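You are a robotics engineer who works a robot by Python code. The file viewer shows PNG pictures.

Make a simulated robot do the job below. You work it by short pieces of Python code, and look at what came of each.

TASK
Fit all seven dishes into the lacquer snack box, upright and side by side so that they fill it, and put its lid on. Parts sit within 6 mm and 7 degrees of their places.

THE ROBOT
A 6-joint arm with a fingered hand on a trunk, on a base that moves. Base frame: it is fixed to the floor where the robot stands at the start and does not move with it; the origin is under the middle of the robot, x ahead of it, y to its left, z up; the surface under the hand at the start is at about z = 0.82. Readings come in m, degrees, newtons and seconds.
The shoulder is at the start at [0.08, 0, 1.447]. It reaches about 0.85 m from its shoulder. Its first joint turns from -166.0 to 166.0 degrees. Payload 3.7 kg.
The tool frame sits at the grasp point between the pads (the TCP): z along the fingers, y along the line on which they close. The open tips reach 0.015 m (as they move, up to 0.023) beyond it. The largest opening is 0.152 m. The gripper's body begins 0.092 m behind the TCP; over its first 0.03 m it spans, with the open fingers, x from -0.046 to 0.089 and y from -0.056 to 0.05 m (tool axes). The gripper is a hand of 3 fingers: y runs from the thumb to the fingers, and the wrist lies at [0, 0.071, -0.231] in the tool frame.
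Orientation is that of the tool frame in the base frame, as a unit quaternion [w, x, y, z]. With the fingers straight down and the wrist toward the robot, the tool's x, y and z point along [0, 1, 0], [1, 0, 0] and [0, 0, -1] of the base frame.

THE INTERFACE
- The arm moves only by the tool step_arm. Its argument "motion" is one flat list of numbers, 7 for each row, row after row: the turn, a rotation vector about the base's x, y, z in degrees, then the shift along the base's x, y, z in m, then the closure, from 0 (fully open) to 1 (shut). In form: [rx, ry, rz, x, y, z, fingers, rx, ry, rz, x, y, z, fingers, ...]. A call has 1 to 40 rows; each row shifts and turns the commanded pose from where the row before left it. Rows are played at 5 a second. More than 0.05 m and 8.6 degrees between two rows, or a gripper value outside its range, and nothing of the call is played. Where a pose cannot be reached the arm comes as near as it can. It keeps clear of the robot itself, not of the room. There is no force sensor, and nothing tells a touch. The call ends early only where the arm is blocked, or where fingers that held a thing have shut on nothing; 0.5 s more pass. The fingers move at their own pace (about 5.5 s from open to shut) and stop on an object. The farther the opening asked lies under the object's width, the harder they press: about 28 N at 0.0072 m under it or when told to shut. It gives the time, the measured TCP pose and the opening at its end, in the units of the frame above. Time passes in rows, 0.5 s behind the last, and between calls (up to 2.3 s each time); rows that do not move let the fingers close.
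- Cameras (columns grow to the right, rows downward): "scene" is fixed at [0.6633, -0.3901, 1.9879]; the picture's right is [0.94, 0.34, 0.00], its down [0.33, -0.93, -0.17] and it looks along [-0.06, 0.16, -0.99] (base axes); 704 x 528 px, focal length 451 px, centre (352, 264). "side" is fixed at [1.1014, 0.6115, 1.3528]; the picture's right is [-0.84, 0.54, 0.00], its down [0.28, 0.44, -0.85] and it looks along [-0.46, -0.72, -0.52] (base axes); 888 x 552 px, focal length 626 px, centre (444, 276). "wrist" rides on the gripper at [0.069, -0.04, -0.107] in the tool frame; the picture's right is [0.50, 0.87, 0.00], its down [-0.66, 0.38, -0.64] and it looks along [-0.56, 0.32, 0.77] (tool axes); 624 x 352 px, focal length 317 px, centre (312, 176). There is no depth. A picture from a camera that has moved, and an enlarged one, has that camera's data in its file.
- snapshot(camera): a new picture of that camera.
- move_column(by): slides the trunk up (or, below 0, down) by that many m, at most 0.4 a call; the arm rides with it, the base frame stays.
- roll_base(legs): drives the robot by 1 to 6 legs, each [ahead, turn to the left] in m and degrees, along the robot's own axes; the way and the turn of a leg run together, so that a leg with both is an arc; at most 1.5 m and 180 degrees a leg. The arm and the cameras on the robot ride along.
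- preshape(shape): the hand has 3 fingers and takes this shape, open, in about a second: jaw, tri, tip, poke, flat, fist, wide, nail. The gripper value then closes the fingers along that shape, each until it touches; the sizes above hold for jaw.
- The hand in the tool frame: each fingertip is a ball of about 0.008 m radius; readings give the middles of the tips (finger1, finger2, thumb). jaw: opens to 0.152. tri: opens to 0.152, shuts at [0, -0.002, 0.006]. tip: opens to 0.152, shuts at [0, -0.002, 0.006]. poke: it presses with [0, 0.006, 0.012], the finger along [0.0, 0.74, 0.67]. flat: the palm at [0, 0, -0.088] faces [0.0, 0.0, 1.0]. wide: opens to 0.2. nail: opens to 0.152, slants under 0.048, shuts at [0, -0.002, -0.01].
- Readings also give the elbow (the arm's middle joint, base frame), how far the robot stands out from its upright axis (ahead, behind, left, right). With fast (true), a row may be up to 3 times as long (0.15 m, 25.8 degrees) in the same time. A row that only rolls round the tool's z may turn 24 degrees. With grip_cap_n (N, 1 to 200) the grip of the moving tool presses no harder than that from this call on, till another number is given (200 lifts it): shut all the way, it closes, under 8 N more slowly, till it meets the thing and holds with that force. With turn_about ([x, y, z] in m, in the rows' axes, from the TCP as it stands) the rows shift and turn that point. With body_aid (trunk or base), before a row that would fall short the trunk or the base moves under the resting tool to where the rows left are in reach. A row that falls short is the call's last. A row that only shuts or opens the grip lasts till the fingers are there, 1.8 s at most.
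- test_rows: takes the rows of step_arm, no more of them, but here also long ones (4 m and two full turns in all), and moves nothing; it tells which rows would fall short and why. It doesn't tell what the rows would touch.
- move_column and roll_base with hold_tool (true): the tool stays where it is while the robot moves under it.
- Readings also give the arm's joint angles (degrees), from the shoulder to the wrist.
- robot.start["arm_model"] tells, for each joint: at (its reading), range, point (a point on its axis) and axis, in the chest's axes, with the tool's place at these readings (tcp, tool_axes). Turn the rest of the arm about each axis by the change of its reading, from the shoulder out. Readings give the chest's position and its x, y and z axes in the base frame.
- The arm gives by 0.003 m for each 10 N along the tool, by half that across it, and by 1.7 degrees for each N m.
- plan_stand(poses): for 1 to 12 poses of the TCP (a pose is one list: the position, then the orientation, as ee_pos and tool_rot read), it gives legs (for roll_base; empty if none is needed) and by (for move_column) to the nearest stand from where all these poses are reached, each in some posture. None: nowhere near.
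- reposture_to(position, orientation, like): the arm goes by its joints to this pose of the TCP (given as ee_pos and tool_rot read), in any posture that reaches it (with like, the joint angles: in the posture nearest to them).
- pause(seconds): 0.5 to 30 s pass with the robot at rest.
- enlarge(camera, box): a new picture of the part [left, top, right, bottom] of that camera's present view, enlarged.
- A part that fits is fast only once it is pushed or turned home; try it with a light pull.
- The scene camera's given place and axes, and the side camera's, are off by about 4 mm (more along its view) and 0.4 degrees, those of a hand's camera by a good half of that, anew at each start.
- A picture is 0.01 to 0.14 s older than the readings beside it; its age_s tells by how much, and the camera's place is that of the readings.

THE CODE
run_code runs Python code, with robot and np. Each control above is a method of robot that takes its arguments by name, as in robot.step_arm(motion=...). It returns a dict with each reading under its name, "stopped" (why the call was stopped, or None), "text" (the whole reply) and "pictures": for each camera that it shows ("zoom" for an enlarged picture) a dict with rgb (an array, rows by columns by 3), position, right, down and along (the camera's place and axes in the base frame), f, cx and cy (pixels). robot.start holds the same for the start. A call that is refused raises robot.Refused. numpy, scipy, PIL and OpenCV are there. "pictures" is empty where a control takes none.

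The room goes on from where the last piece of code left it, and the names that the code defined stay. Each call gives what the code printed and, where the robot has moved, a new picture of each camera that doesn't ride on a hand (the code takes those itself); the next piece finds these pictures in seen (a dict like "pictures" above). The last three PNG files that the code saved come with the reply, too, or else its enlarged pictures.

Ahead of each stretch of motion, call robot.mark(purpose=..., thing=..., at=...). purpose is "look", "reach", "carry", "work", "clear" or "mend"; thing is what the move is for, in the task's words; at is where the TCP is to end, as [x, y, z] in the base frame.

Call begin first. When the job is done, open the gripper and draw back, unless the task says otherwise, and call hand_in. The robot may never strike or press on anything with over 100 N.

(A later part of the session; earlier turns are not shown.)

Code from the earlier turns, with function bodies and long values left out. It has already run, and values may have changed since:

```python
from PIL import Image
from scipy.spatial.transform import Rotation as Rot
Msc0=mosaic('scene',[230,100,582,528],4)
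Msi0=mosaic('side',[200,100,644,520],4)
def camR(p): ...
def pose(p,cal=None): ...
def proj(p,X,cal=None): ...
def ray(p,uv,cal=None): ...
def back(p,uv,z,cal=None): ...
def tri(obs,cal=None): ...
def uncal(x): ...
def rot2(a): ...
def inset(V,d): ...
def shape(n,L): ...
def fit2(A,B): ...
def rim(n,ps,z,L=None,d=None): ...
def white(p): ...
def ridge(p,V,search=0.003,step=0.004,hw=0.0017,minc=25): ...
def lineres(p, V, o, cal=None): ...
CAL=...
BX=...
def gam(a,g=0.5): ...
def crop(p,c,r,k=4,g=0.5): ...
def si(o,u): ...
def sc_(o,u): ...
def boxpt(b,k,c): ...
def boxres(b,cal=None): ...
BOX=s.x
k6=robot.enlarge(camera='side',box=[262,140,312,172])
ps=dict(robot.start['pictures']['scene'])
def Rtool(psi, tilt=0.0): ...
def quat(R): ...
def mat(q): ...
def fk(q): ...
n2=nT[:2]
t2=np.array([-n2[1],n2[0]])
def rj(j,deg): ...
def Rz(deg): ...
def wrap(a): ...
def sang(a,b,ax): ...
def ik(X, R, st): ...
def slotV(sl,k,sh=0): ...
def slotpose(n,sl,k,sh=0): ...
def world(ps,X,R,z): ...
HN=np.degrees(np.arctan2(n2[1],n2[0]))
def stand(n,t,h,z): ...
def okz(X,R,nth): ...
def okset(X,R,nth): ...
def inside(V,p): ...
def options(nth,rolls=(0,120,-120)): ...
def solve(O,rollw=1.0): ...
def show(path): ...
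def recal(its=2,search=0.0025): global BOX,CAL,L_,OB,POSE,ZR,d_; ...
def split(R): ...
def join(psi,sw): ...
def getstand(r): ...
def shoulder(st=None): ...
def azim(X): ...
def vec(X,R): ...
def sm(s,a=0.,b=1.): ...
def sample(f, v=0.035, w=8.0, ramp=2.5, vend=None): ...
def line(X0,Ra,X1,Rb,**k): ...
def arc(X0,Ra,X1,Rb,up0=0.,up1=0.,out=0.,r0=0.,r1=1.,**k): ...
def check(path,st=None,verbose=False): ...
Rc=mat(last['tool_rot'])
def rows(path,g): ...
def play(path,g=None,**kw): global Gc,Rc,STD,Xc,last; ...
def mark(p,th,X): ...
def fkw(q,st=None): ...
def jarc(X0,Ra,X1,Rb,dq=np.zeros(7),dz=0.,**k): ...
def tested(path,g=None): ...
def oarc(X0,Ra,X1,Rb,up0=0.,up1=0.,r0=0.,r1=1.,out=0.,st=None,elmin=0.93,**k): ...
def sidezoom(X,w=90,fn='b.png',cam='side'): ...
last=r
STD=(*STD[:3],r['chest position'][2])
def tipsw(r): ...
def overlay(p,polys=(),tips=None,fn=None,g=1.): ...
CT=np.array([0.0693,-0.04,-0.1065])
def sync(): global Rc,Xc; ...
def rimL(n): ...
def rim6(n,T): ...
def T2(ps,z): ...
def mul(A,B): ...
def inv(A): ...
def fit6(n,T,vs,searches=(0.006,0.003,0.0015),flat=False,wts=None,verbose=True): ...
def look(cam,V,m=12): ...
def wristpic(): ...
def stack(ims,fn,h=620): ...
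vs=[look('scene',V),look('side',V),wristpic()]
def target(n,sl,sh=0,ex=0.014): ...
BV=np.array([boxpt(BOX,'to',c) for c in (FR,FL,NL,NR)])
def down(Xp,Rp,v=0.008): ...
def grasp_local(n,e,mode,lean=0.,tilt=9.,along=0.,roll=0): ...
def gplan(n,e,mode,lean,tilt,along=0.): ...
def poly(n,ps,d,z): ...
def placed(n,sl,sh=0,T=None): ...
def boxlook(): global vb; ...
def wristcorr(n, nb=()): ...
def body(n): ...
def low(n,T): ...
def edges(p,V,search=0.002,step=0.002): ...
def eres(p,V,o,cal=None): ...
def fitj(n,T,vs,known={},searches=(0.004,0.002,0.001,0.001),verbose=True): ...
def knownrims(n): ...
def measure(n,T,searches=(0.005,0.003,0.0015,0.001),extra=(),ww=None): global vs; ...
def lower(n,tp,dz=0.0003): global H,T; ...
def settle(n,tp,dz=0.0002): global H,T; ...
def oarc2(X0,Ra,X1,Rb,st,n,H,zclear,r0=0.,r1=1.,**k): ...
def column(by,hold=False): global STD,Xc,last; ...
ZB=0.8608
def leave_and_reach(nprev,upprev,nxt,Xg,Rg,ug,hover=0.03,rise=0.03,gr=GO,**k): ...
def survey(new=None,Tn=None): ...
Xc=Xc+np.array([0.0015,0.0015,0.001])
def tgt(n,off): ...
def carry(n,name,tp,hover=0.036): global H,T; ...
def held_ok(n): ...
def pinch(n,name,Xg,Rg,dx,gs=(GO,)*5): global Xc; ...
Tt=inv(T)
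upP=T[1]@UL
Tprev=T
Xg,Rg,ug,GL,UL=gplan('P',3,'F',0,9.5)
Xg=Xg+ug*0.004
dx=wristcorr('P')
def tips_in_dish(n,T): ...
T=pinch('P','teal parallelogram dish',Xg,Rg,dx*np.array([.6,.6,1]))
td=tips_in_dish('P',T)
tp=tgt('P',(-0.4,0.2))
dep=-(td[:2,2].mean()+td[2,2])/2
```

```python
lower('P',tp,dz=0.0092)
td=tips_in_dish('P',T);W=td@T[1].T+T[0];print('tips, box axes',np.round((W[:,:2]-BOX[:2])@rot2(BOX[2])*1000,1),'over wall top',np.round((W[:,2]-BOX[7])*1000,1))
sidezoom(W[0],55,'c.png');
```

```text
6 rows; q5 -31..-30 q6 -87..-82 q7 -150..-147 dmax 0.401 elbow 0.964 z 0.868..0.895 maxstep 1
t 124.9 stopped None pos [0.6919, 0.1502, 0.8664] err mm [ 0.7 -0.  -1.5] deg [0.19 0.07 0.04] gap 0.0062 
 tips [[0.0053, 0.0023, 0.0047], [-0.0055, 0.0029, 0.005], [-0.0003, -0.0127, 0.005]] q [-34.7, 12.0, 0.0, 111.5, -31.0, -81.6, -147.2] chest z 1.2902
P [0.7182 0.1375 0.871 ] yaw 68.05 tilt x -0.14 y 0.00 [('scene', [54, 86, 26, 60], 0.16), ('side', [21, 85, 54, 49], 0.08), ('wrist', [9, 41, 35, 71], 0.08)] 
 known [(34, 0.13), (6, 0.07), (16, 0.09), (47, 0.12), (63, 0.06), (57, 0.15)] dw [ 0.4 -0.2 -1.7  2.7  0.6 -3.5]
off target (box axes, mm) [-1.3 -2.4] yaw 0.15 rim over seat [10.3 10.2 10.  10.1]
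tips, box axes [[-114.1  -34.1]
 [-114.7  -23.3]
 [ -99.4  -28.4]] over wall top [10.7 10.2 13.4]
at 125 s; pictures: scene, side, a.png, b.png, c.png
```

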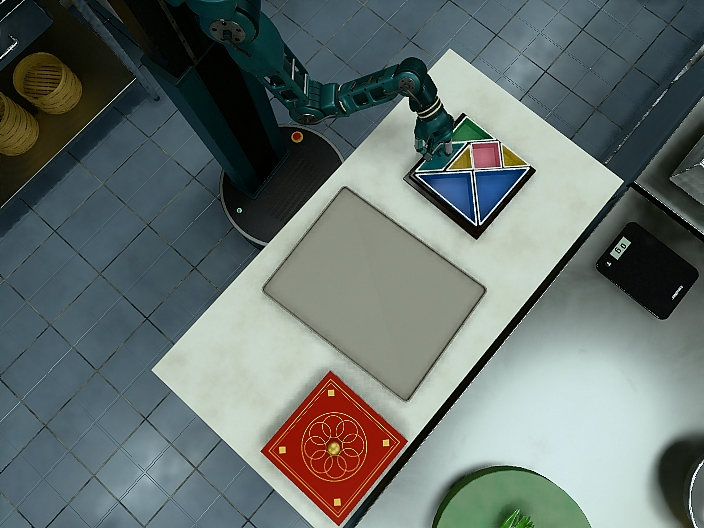

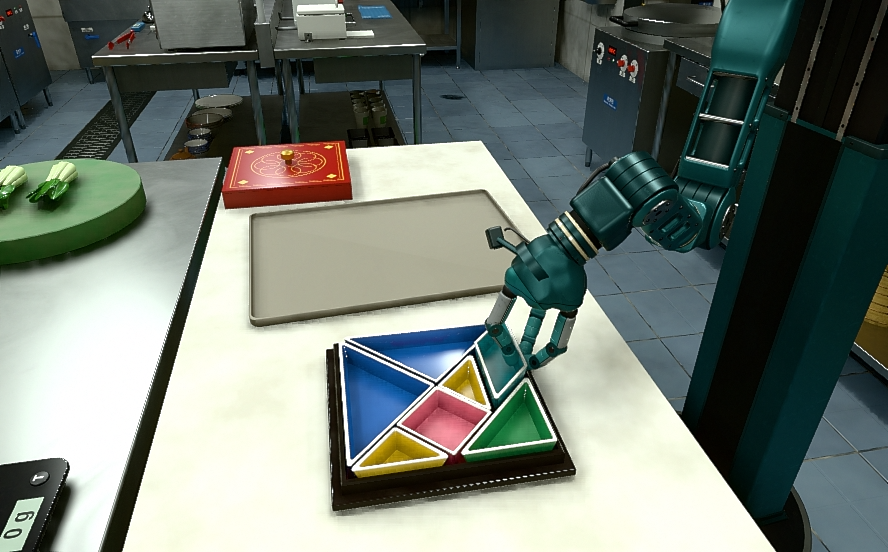

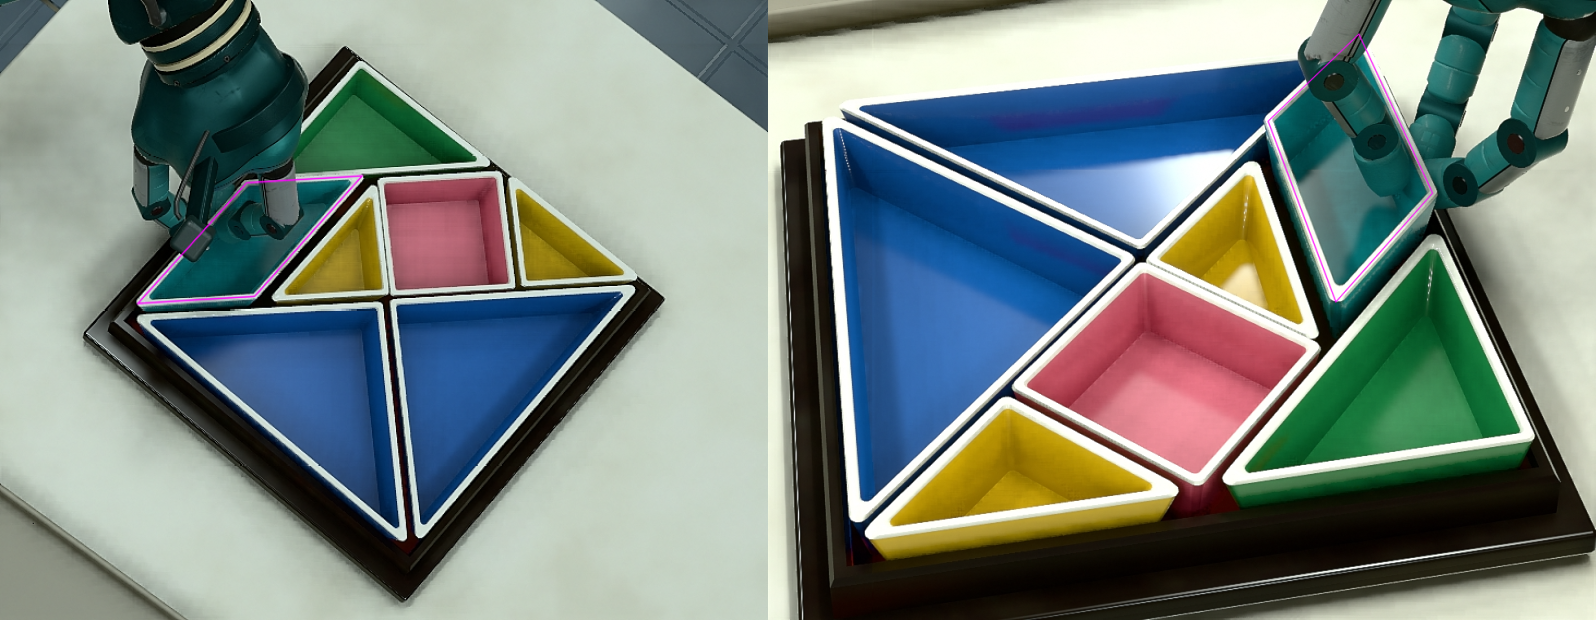

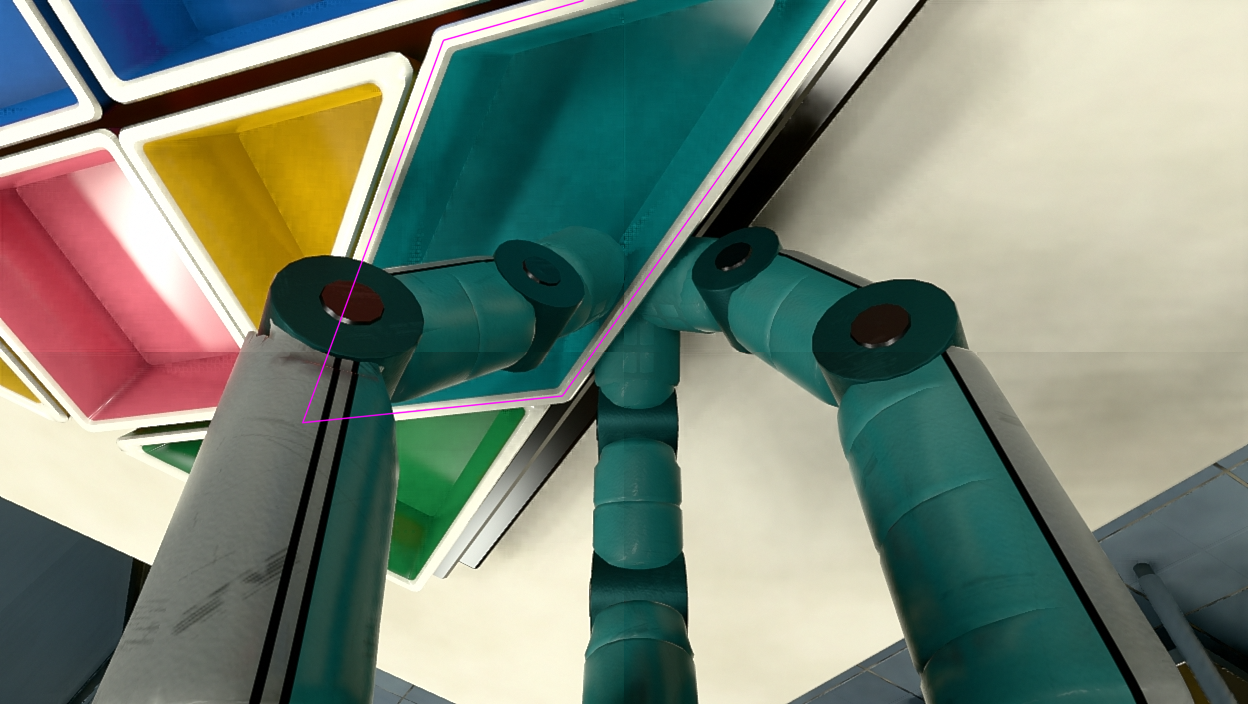

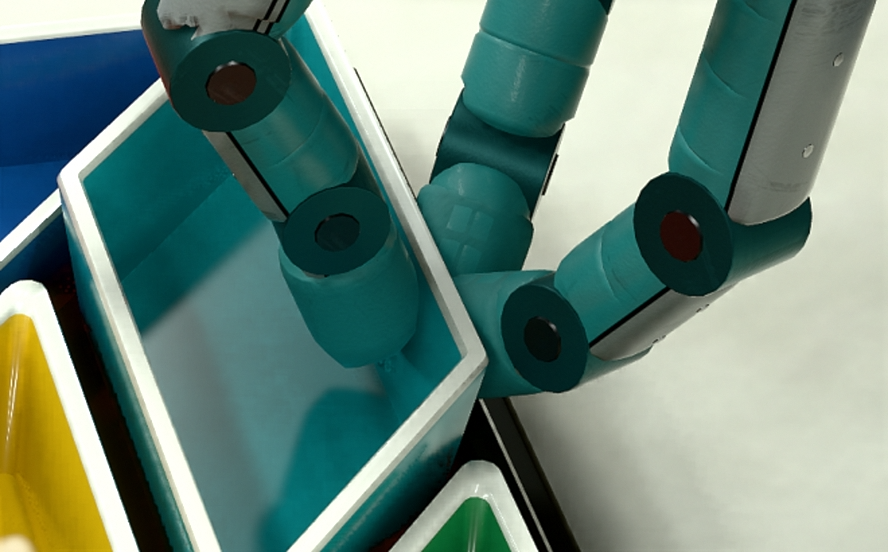

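```python
H=mul(inv((Xc,Rc)),T)
Tt=T2(tp,ZB+0.0086);piv=Tt[0]+Tt[1]@td[:2].mean(0)
Rt=Rot.from_rotvec(np.radians(3.0)*np.r_[rot2(BOX[2])@[0,1],0]).as_matrix()
Tt=(piv+Rt@(Tt[0]-piv),Rt@Tt[1]);print((body('P')@Tt[1].T+Tt[0])[4:,2]-BOX[9])
play([mul(Tt,inv(H))])
T=measure('P',mul((Xc,Rc),H),(0.003,0.0015,0.001),extra=[BV])
print('off target',np.round(rot2(-BOX[2])@(T[0][:2]-tp[:2])*1000,1),'bottom over floor',np.round(((body('P')@T[1].T+T[0])[4:,2]-(ZB-.027))*1000,1))
```

```text
[0.0084 0.0061 0.0061 0.0084]
t 125.4 stopped None pos [0.6959, 0.1506, 0.8656] err mm [ 2.2 -1.3 -0.8] deg [ 0.03 -0.03  0.21] gap 0.0061 
 tips [[0.0053, 0.0023, 0.0047], [-0.0055, 0.0029, 0.005], [-0.0003, -0.0127, 0.005]] q [-33.6, 14.1, 0.0, 109.7, -28.6, -83.7, -148.3] chest z 1.2903
P [0.7213 0.1386 0.8694] yaw 68.10 tilt x 0.93 y 3.06 [('scene', [54, 86, 18, 48], 0.17), ('side', [10, 70, 54, 67], 0.1), ('wrist', [9, 31, 36, 70], 0.11)] 
 known [(32, 0.08), (5, 0.07), (12, 0.11), (42, 0.13), (64, 0.08), (53, 0.13)] dw [ 0.4  0.3 -1.   3.1 -1.  -2.2]
off target [ 1.2 -0.3] bottom over floor [10.2  7.5  7.   9.7]
at 125 s; pictures: scene, side, a.png, b.png
```

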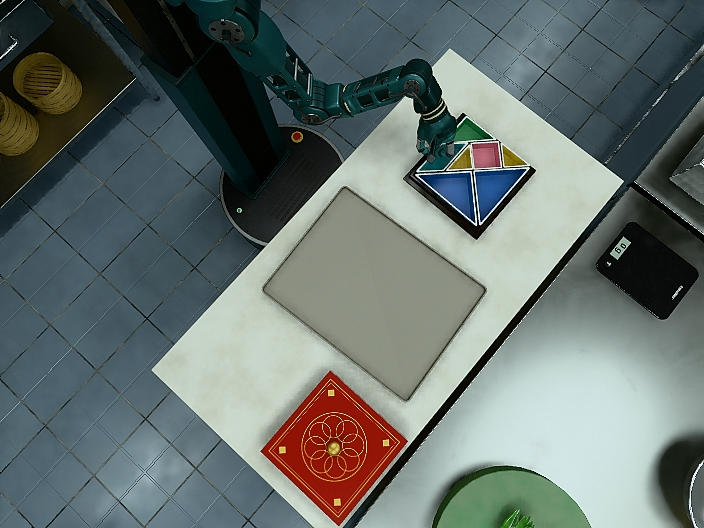

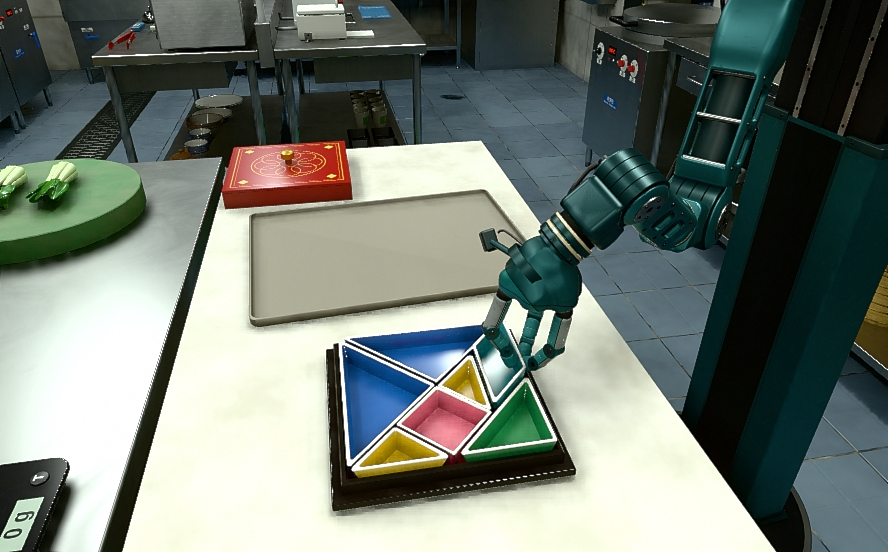

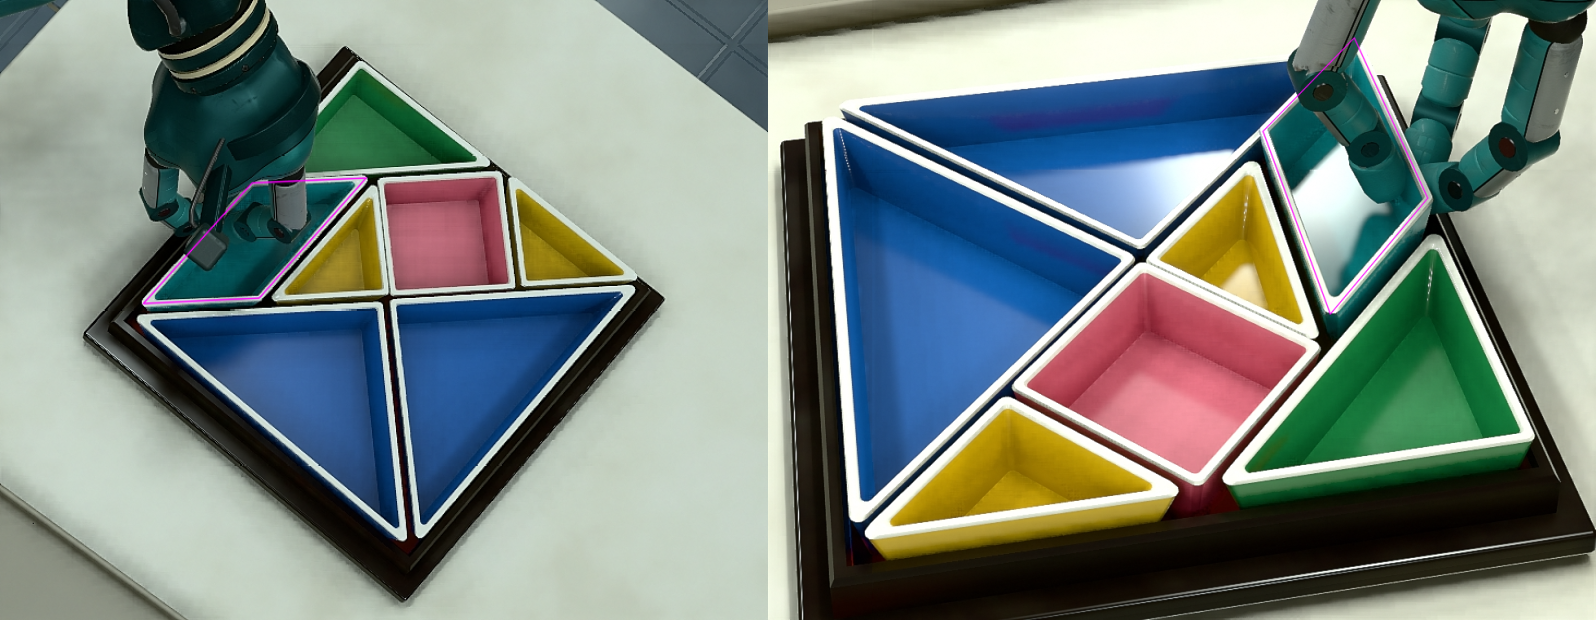

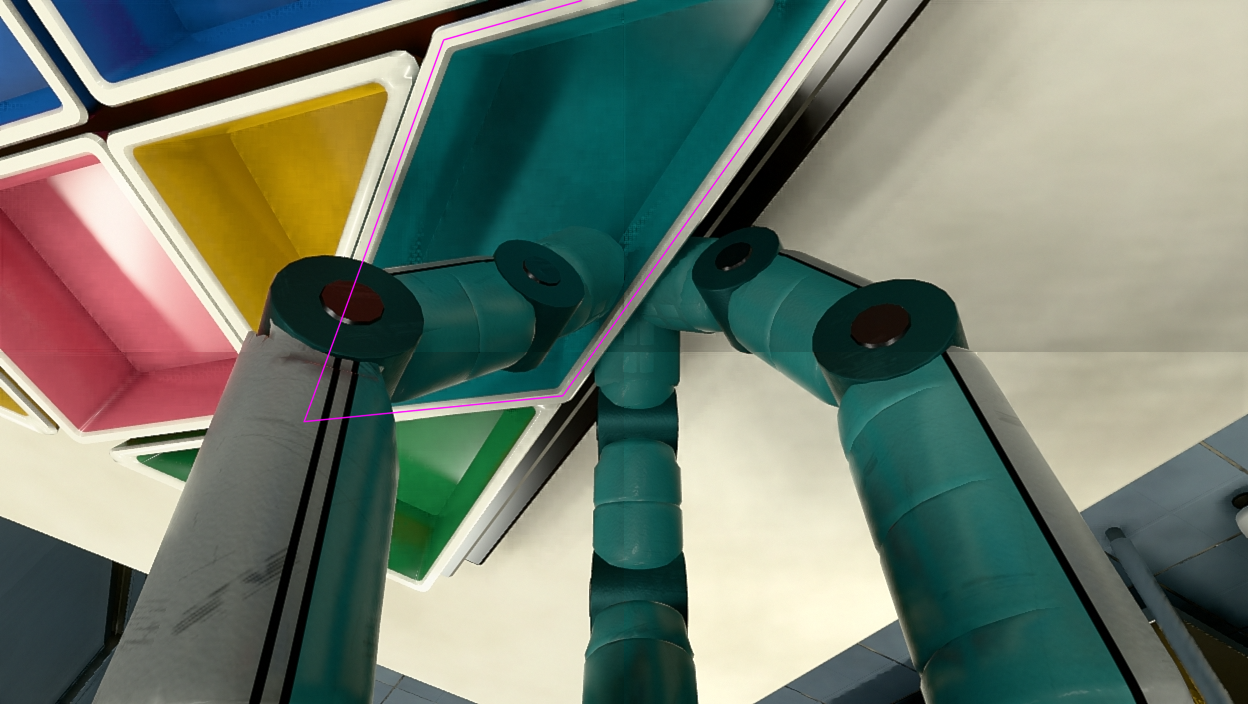

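```python
upP=T[1]@UL;Tprev=T2(tp,ZB)
X1=Xc+upP*0.03;X2=X1+np.r_[-0.01*n2,0.06]
p=[(Xc,Rc)]+[(Xc+upP*0.03*s,Rc) for s in (0.15,0.5,1.0)]+[(X1+(X2-X1)*s,Rc) for s in (0.35,0.7,0.92,1)]
check(p);mark('clear','teal parallelogram dish',X2);play(p,0.885)
survey('P',Tprev)
Image.fromarray(wristpic()['rgb']).save('b.png')
LP={k:tri([(Msc0,BX[k][0]),(Msi0,BX[k][1])]) for k in BX if k[:2] in('li','sq','kn')}
for k,v in LP.items(): print(k,*v)
```

```text
8 rows; q5 -30..-29 q6 -101..-84 q7 -157..-148 dmax 0.409 elbow 0.968 z 0.866..0.956 maxstep 4
t 128.3 stopped None pos [0.6864, 0.1575, 0.9551] err mm [ 4.3  0.8 -1.2] deg [ 0.09 -0.12  0.21] gap 0.0185 
 tips [[0.0151, 0.0098, 0.0054], [-0.014, 0.0076, 0.0058], [0.0002, -0.0162, 0.0068]] q [-35.1, 22.0, 0.0, 120.7, -30.0, -100.7, -156.5] chest z 1.2902
B1 off nominal (box axes, mm) [-0.9 -2.1] yaw -0.36 rim z [0.8609 0.861  0.8607]
Y1 off nominal (box axes, mm) [1.4 3.3] yaw -0.02 rim z [0.8612 0.8608 0.8609]
B2 off nominal (box axes, mm) [0.4 0.6] yaw 0.03 rim z [0.8611 0.861  0.8605]
S off nominal (box axes, mm) [0.8 1.4] yaw -0.05 rim z [0.861  0.8609 0.8612 0.8613]
G off nominal (box axes, mm) [-0.8  1.3] yaw 0.45 rim z [0.8607 0.8608 0.8607]
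Y2 off nominal (box axes, mm) [1.2 2.9] yaw 0.02 rim z [0.8613 0.8614 0.8605]
P off nominal (box axes, mm) [1.7 1.1] yaw 0.14 rim z [0.8607 0.8611 0.8613 0.8609]
lid1 [ 0.6291 -0.474   0.8581] [0.00023405930420893433, 0.000234059304208765]
lid2 [ 0.86   -0.5673  0.8578] [0.00024152748988257136, 0.0002415274898825549]
lid3 [ 0.7682 -0.7981  0.8586] [0.00022053811516801878, 0.000220538115168133]
lid4 [ 0.5364 -0.7058  0.8584] [0.00030362658446742236, 0.00030362658446735313]
sq1 [ 0.6496 -0.5236  0.8587] [0.0004542022607715596, 0.0004542022607716742]
sq2 [ 0.8115 -0.588   0.8587] [4.2717689908655755e-05, 4.271768990842676e-05]
sq3 [ 0.7468 -0.75    0.8587] [0.00011100430237057225, 0.00011100430237053483]
sq4 [ 0.5847 -0.6854  0.8587] [1.3064741634482214e-05, 1.3064741634459356e-05]
knob [ 0.6979 -0.6363  0.8822] [6.615133369023373e-05, 6.615133369055434e-05]
at 128 s; pictures: scene, side, a.png, b.png
```

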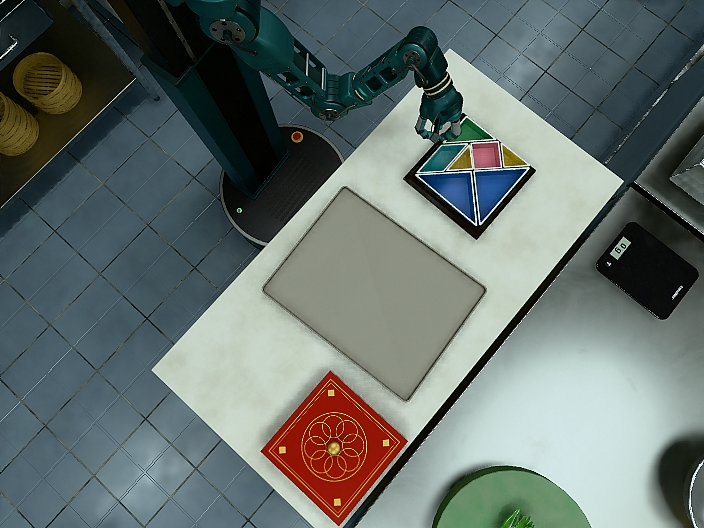

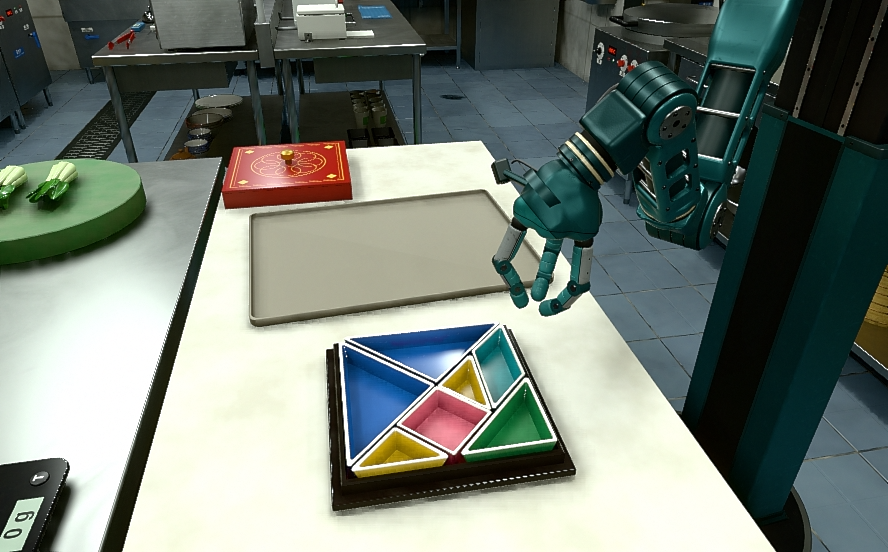

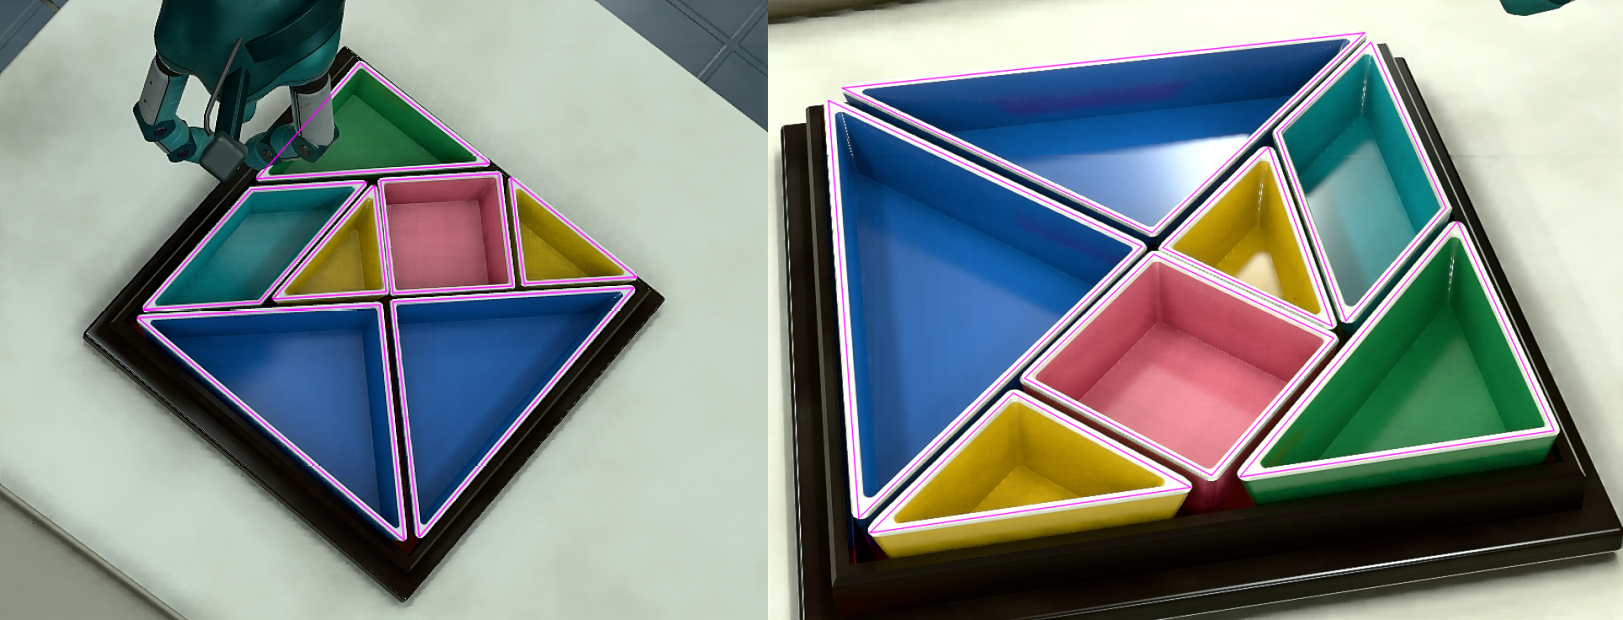

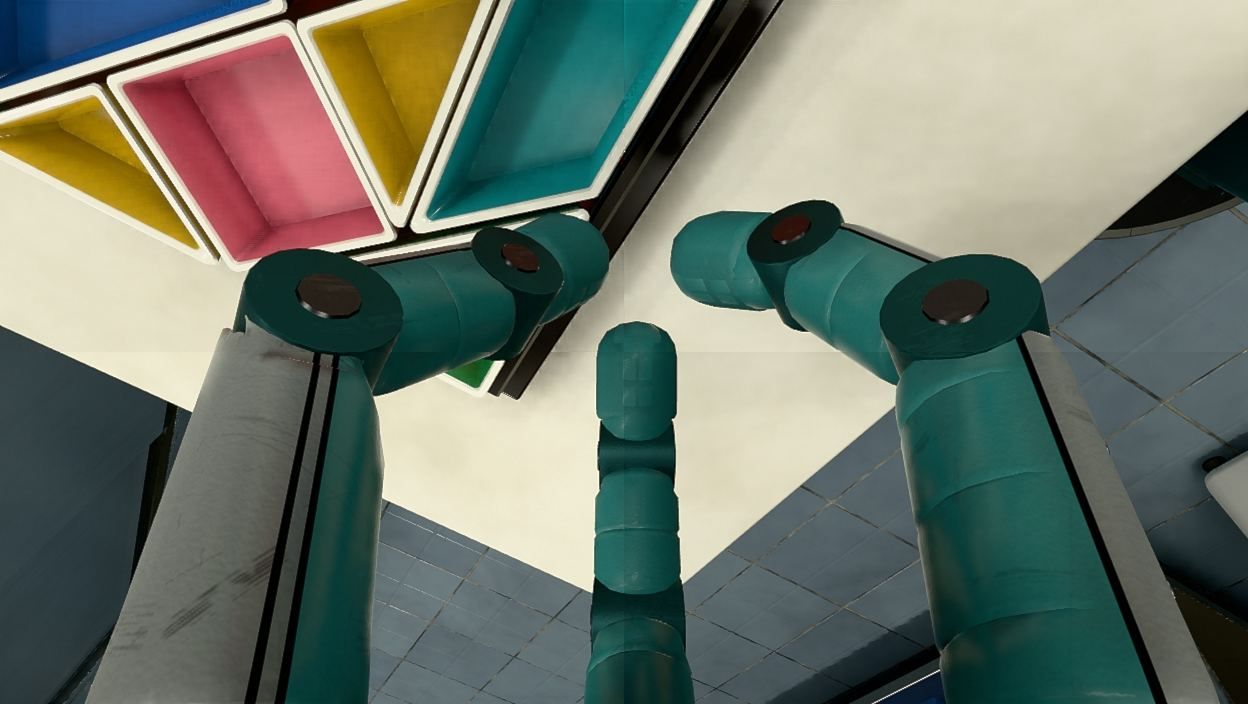

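```python
from scipy.optimize import minimize
SQ=np.array([LP['sq%d'%i][0] for i in (1,4,3,2)]);LC=np.array([LP['lid%d'%i][0] for i in (1,4,3,2)])
U4=np.array([[-1,1],[-1,-1],[1,-1],[1,1.]])
LID=fit2(U4*0.087,SQ[:,:2]);ZL=SQ[:,2].mean();print(LID[:2],np.degrees(LID[2]),ZL,np.linalg.norm(np.roll(SQ,1,0)-SQ,axis=1),np.linalg.norm(np.roll(LC,1,0)-LC,axis=1))
KL=np.r_[LID[:2],0.882];KB=np.r_[BOX[:2],0.895]
def lidposes(x,rot):
    R=join(x[3],x[4:6]);return (KL,R),(KB,Rz(rot)@R)
for rot in (0,90):
  for same in (1,0):
    def ev(x):
        A,B=lidposes(x,rot);s1=stand(0.134,x[0]/100,x[1],1.12);s2=stand(0.134,x[0]/100,x[1] if same else x[2],1.12)
        return ik(*A,s1),ik(*B,s2)
    def cost(x):
        c=np.hypot(x[4],x[5])
        for q,d,el in ev(x):
            c+=max(0,d-0.595)*3000
            if q is not None: c+=max(0,-164-(q[6] if q[6]<0 else q[6]-360))*2
        return c
    best=min((minimize(cost,[-8,-5,25,ps_,sx,sy],method='Nelder-Mead',options=dict(maxiter=3000,xatol=.01,fatol=.001)) for ps_,sx,sy in ((95,-18,-10),(120,-5,-25),(85,-20,-12),(110,-8,-25))),key=lambda r:r.fun)
    print(rot,same,round(best.fun,1),np.round(best.x,1),[(np.round(q),round(d,3)) for q,d,e in ev(best.x)])
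```

```text
[ 0.6981 -0.6368] -21.756668041714764 0.8586787928637066 [0.1742 0.1744 0.1746 0.1744] [0.249  0.2497 0.2495 0.2484]
0 1 23.6 [ -3.3  -2.5  41.9 120.9  -4.2 -23.2] [(array([  25.,   70.,    0.,   37.,    4.,  -49., -164.]), np.float64(0.595)), (array([-57.,  71.,   0.,  37., -56., -90., -90.]), np.float64(0.595))]
0 0 18.2 [ -5.2  -6.   36.4 123.4  -5.1 -17.5] [(array([  18.,   71.,    0.,   37.,   -1.,  -52., -164.]), np.float64(0.595)), (array([-14.,  72.,   0.,  37., -53., -90., -99.]), np.float64(0.595))]
90 1 15.3 [-10.1  -3.6  21.6 103.  -10.4 -11.1] [(array([  11.,   71.,    0.,   37.,  -30.,  -63., -133.]), np.float64(0.595)), (array([ -50.,   72.,    0.,   37.,   -5.,  -56., -164.]), np.float64(0.595))]
90 0 13.8 [-12.5  -9.5  22.3 102.   -9.9  -9.6] [(array([   2.,   71.,    0.,   37.,  -33.,  -67., -130.]), np.float64(0.595)), (array([ -24.,   73.,    0.,   37.,   -6.,  -57., -164.]), np.float64(0.595))]
at 128 s; pictures: none, as the robot has not moved
```

```python
print('shelf leg',back(ps,(159,99),0),'shelf edge',back(ps,[(135,80),(0,205)],0.15),'bin',back(ps,[(215,25),(190,20)],0.0),back(ps,[(218,15)],0.5))
pk=dict(k6['pictures']['zoom']);pk['cam']='side'
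for nm,u in (('top',(448.5,222)),('bottom',(459,303)),('foot',(473,393))):
    zs=np.arange(.85,.9,.0001);e=[np.linalg.norm(proj(pk,[*LID[:2],z])-u) for z in zs];print(nm,round(zs[np.argmin(e)],4),round(min(e),1))
def circ(c,r,z): a=np.linspace(0,2*np.pi,40);return np.c_[c[0]+r*np.cos(a),c[1]+r*np.sin(a),np.full(40,z)]
overlay(pk,[circ(LID,.0145,.8835),circ(LID,.0145,.872),circ(LID,.007,ZL)],fn='a.png')
p0=np.array([0.1846,0.1088]);h0=-16.4
goal=0.135*n2-0.135*t2;h1=HN+72;h2=HN-12
A=np.array([[-np.cos(np.radians(h1)),np.cos(np.radians(h2))],[-np.sin(np.radians(h1)),np.sin(np.radians(h2))]]);ab=np.linalg.solve(A,goal-p0)
LEGS=[[0,float(h1-h0)],[float(-ab[0]),0],[0,float(h2-h1)],[float(ab[1]),0]];print(LEGS,'mid',p0+A[:,0]*ab[0],'goal',goal)
```

```text
shelf leg [-0.6023  0.3817  0.    ] shelf edge [[-0.6455  0.3724  0.15  ]
 [-0.9497 -0.3494  0.15  ]] bin [[-0.5002  0.8374  0.    ]
 [-0.6279  0.8222  0.    ]] [[-0.2135  0.5707  0.5   ]]
top 0.8829 0.2
bottom 0.8717 0.5
foot 0.859 1.3
[[0, 66.78629143459963], [-0.29841689459224924, 0], [0, -84.0], [0.09780892993028617, 0]] mid [-0.0057 -0.1211] goal [ 0.0758 -0.1752]
at 128 s; pictures: a.png
```

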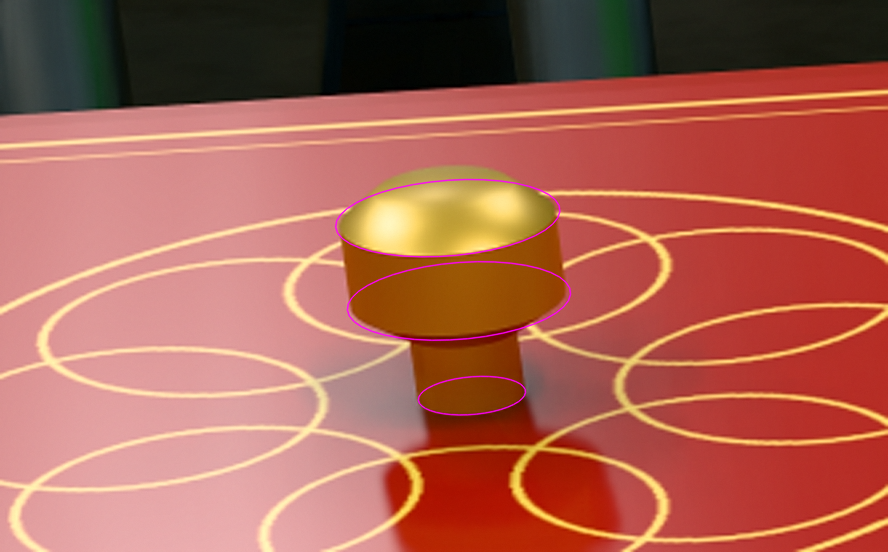

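```python
mark('reach','lid',KL)
st_old=STD
r=robot.roll_base(legs=LEGS[:3]);print(r['stopped'],r['chest position'],r['robot x, y, heading'],r['clock'])
if not r['stopped']:
    s_=getstand(r);pos=0.75*np.array(s_[:2])+0.25*np.array(r['robot x, y, heading'][:2])
    f=(0.136-pos@n2)/np.cos(np.radians(s_[2]-HN));print('forward',f)
    r=robot.roll_base(legs=[[float(f),0]])
last=r;print(r['text']);STD=getstand(r);print('n,t,h',np.array(STD[:2])@n2,np.array(STD[:2])@t2,STD[2]-HN)
Rc=Rz(STD[2]-st_old[2])@Rc;Xc=np.array(r['ee_pos']);print(np.degrees(Rot.from_matrix(mat(r['tool_rot'])@Rc.T).as_rotvec()),fkw(r['joint angles'])[0]-Xc)
```

```text
None [0.0022, -0.1255, 1.2904] [0.0026, -0.1233, -32.4] 136.8
forward 0.0895207347124162
clock: 138.1
ee_pos: [0.5693, -0.2677, 0.9554]
tool_rot: [0.03, -0.435, 0.897, -0.068]
finger_gap: 0.019
shape: jaw
fingertips: [[0.0151, 0.0098, 0.0054], [-0.014, 0.0076, 0.0058], [0.0002, -0.0162, 0.0068]]
joint angles: [-35.0, 22.0, 0.0, 120.6, -29.8, -100.7, -156.6]
elbow: [0.3055, -0.21, 0.9858]
trunk travel left (down, up): [-0.65, 0.19]
robot x, y, heading: [0.0776, -0.171, -33.0]
stands out: [0.522, 0.268, 0.304, 0.304]
chest position: [0.0764, -0.1721, 1.2896]
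chest axes: [[0.841, -0.5411, 0.0033], [0.5411, 0.841, -0.0001], [-0.0028, 0.0019, 1.0]]
n,t,h 0.13442071109724316 -0.1318576597248392 -11.143549380221891
[-0.0465 -0.2186  0.2678] [ 0.0014  0.001  -0.0005]
at 138 s; pictures: scene, side
```

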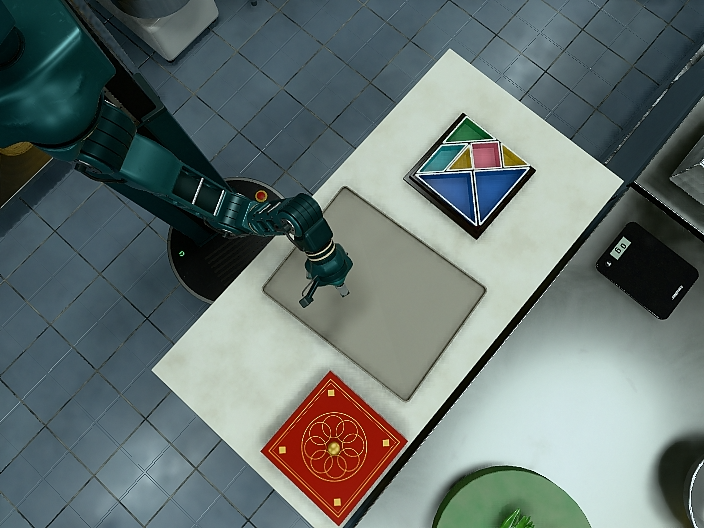

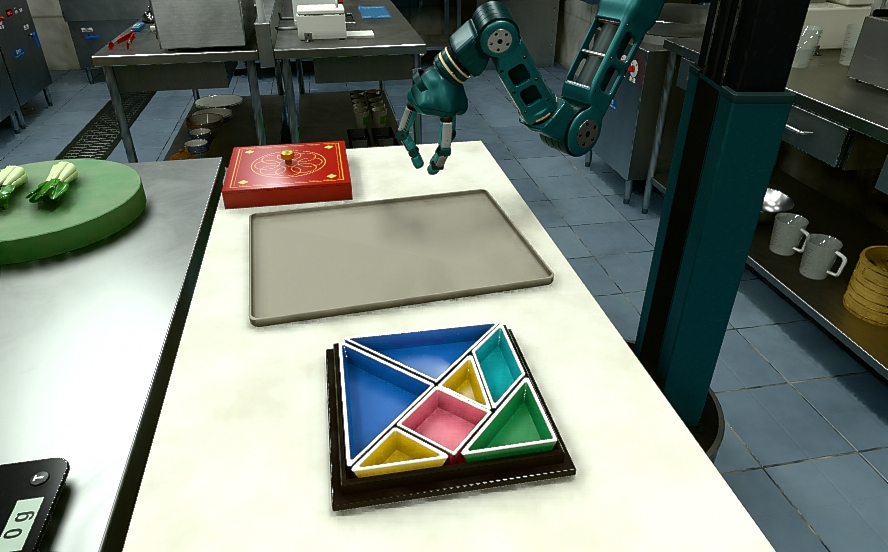

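```python
ZT=1.125;KL=np.r_[LID[:2],0.882];KB=np.r_[BOX[:2],0.8955]
def ev(x,turn=52):
    R=join(x[0],x[1:3]);return ik(KL,R,(*STD[:3],ZT)),ik(KB,Rz(89.7)@R,(*STD[:2],STD[2]+turn,ZT)),ik(KB+[0,0,.05],Rz(89.7)@R,(*STD[:2],STD[2]+turn,ZT))
def cost(x):
    c=np.hypot(x[1],x[2])
    for (q,d,el),dm in zip(ev(x),(0.599,0.595,0.598)):
        c+=max(0,d-dm)*3000
        if q is not None: c+=max(0,-163-(q[6] if q[6]<0 else q[6]-360))*2
    return c
b=minimize(cost,[100,-11,-10],method='Nelder-Mead',options=dict(maxiter=3000,xatol=.01,fatol=.001));print(b.fun,b.x,ev(b.x))
Rg=join(b.x[0],b.x[1:3])
for rr in (0.021,0.029):
    tl=np.array([[.866*rr,.5*rr,0],[-.866*rr,.5*rr,0],[0,-rr,0]]);print(rr,(tl@Rg.T)[:,2]*1000)
```

```text
13.252539744662537 [ 99.4381 -10.1424  -8.53  ] ((array([  -1.2514,   72.7524,    0.    ,   32.5276,  -35.6359,  -67.0125, -125.7587]), np.float64(0.5989916148341868), array([ 0.4304, -0.3911,  1.0574])), (array([  -4.039 ,   72.2175,    0.    ,   36.7233,   -7.5728,  -57.6795, -162.3118]), np.float64(0.5949865956187018), array([ 0.4602, -0.013 ,  1.0542])), (array([  -4.039 ,   77.2385,    0.    ,   36.2444,   -7.2337,  -62.1838, -162.9878]), np.float64(0.5954834544709522), array([ 0.4648, -0.0111,  1.0839])))
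0.021 [-4.1952  0.0526  4.1426]
0.029 [-5.7933  0.0726  5.7207]
at 138 s; pictures: none, as the robot has not moved
```

```python
Xg=np.r_[LID[:2],0.8762]-Rg[:,2]*0.006
az=np.radians(azim(Xg));rad=np.array([np.cos(az),np.sin(az),0])
Xa=Xg-rad*0.03+[0,0,0.052];GK=0.72
p=oarc(Xc,Rc,Xa,Rg,0.0,0.02,v=0.035);check(p)
mark('reach','lid',Xg)
if tested(p,GK):
    play(p,GK);column(ZT-STD[3],hold=True)
    p=arc(Xc,Rc,Xg+[0,0,0.02],Rg,0,0.02,v=0.016);check(p)
    if tested(p): play(p)
    w=wristpic();KN=[circ(LID,.014,.8829),circ(LID,.014,.8717)]
    overlay(w,KN+[SQ],tipsw(last),'a.png');overlay(sidezoom(Xg+[0,0,.015],45,None),KN,tipsw(last),'b.png');print(w['position']-mat(last['tool_rot'])@CT-Xc)
```

```text
13 rows; q5 -37..-29 q6 -100..-64 q7 -156..-123 dmax 0.585 elbow 0.987 z 0.934..0.955 maxstep 11
every row is in reach
t 141.2 stopped None pos [0.6764, -0.6194, 0.9321] err mm [ 3.  -1.8 -1.9] deg [ 0.02 -0.03 -0.08] gap 0.0443 
 tips [[0.0263, 0.015, 0.0053], [-0.0252, 0.0145, 0.006], [0.0001, -0.0292, 0.0063]] q [-1.6, 56.4, 0.0, 44.1, -37.2, -63.4, -122.2] chest z 1.2905
t 144.1 None chest 1.1257 err mm [ 2.8 -2.  -0.8] 0.0443 [-1.8, 67.8, 0.0, 55.7, -33.2, -82.2, -135.9]
5 rows; q5 -35..-33 q6 -81..-70 q7 -135..-128 dmax 0.597 elbow 1.034 z 0.902..0.932 maxstep 8
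every row is in reach
t 145.5 stopped None pos [0.6993, -0.6395, 0.9009] err mm [ 2.  -3.8 -1.1] deg [ 0.02 -0.03 -0.08] gap 0.0443 
 tips [[0.0263, 0.015, 0.0053], [-0.0252, 0.0145, 0.006], [0.0001, -0.0292, 0.0063]] q [-1.2, 73.6, 0.0, 34.5, -35.1, -69.2, -127.5] chest z 1.1258
[ 0.0019 -0.0034 -0.0021]
at 145 s; pictures: scene, side, a.png, b.png
```

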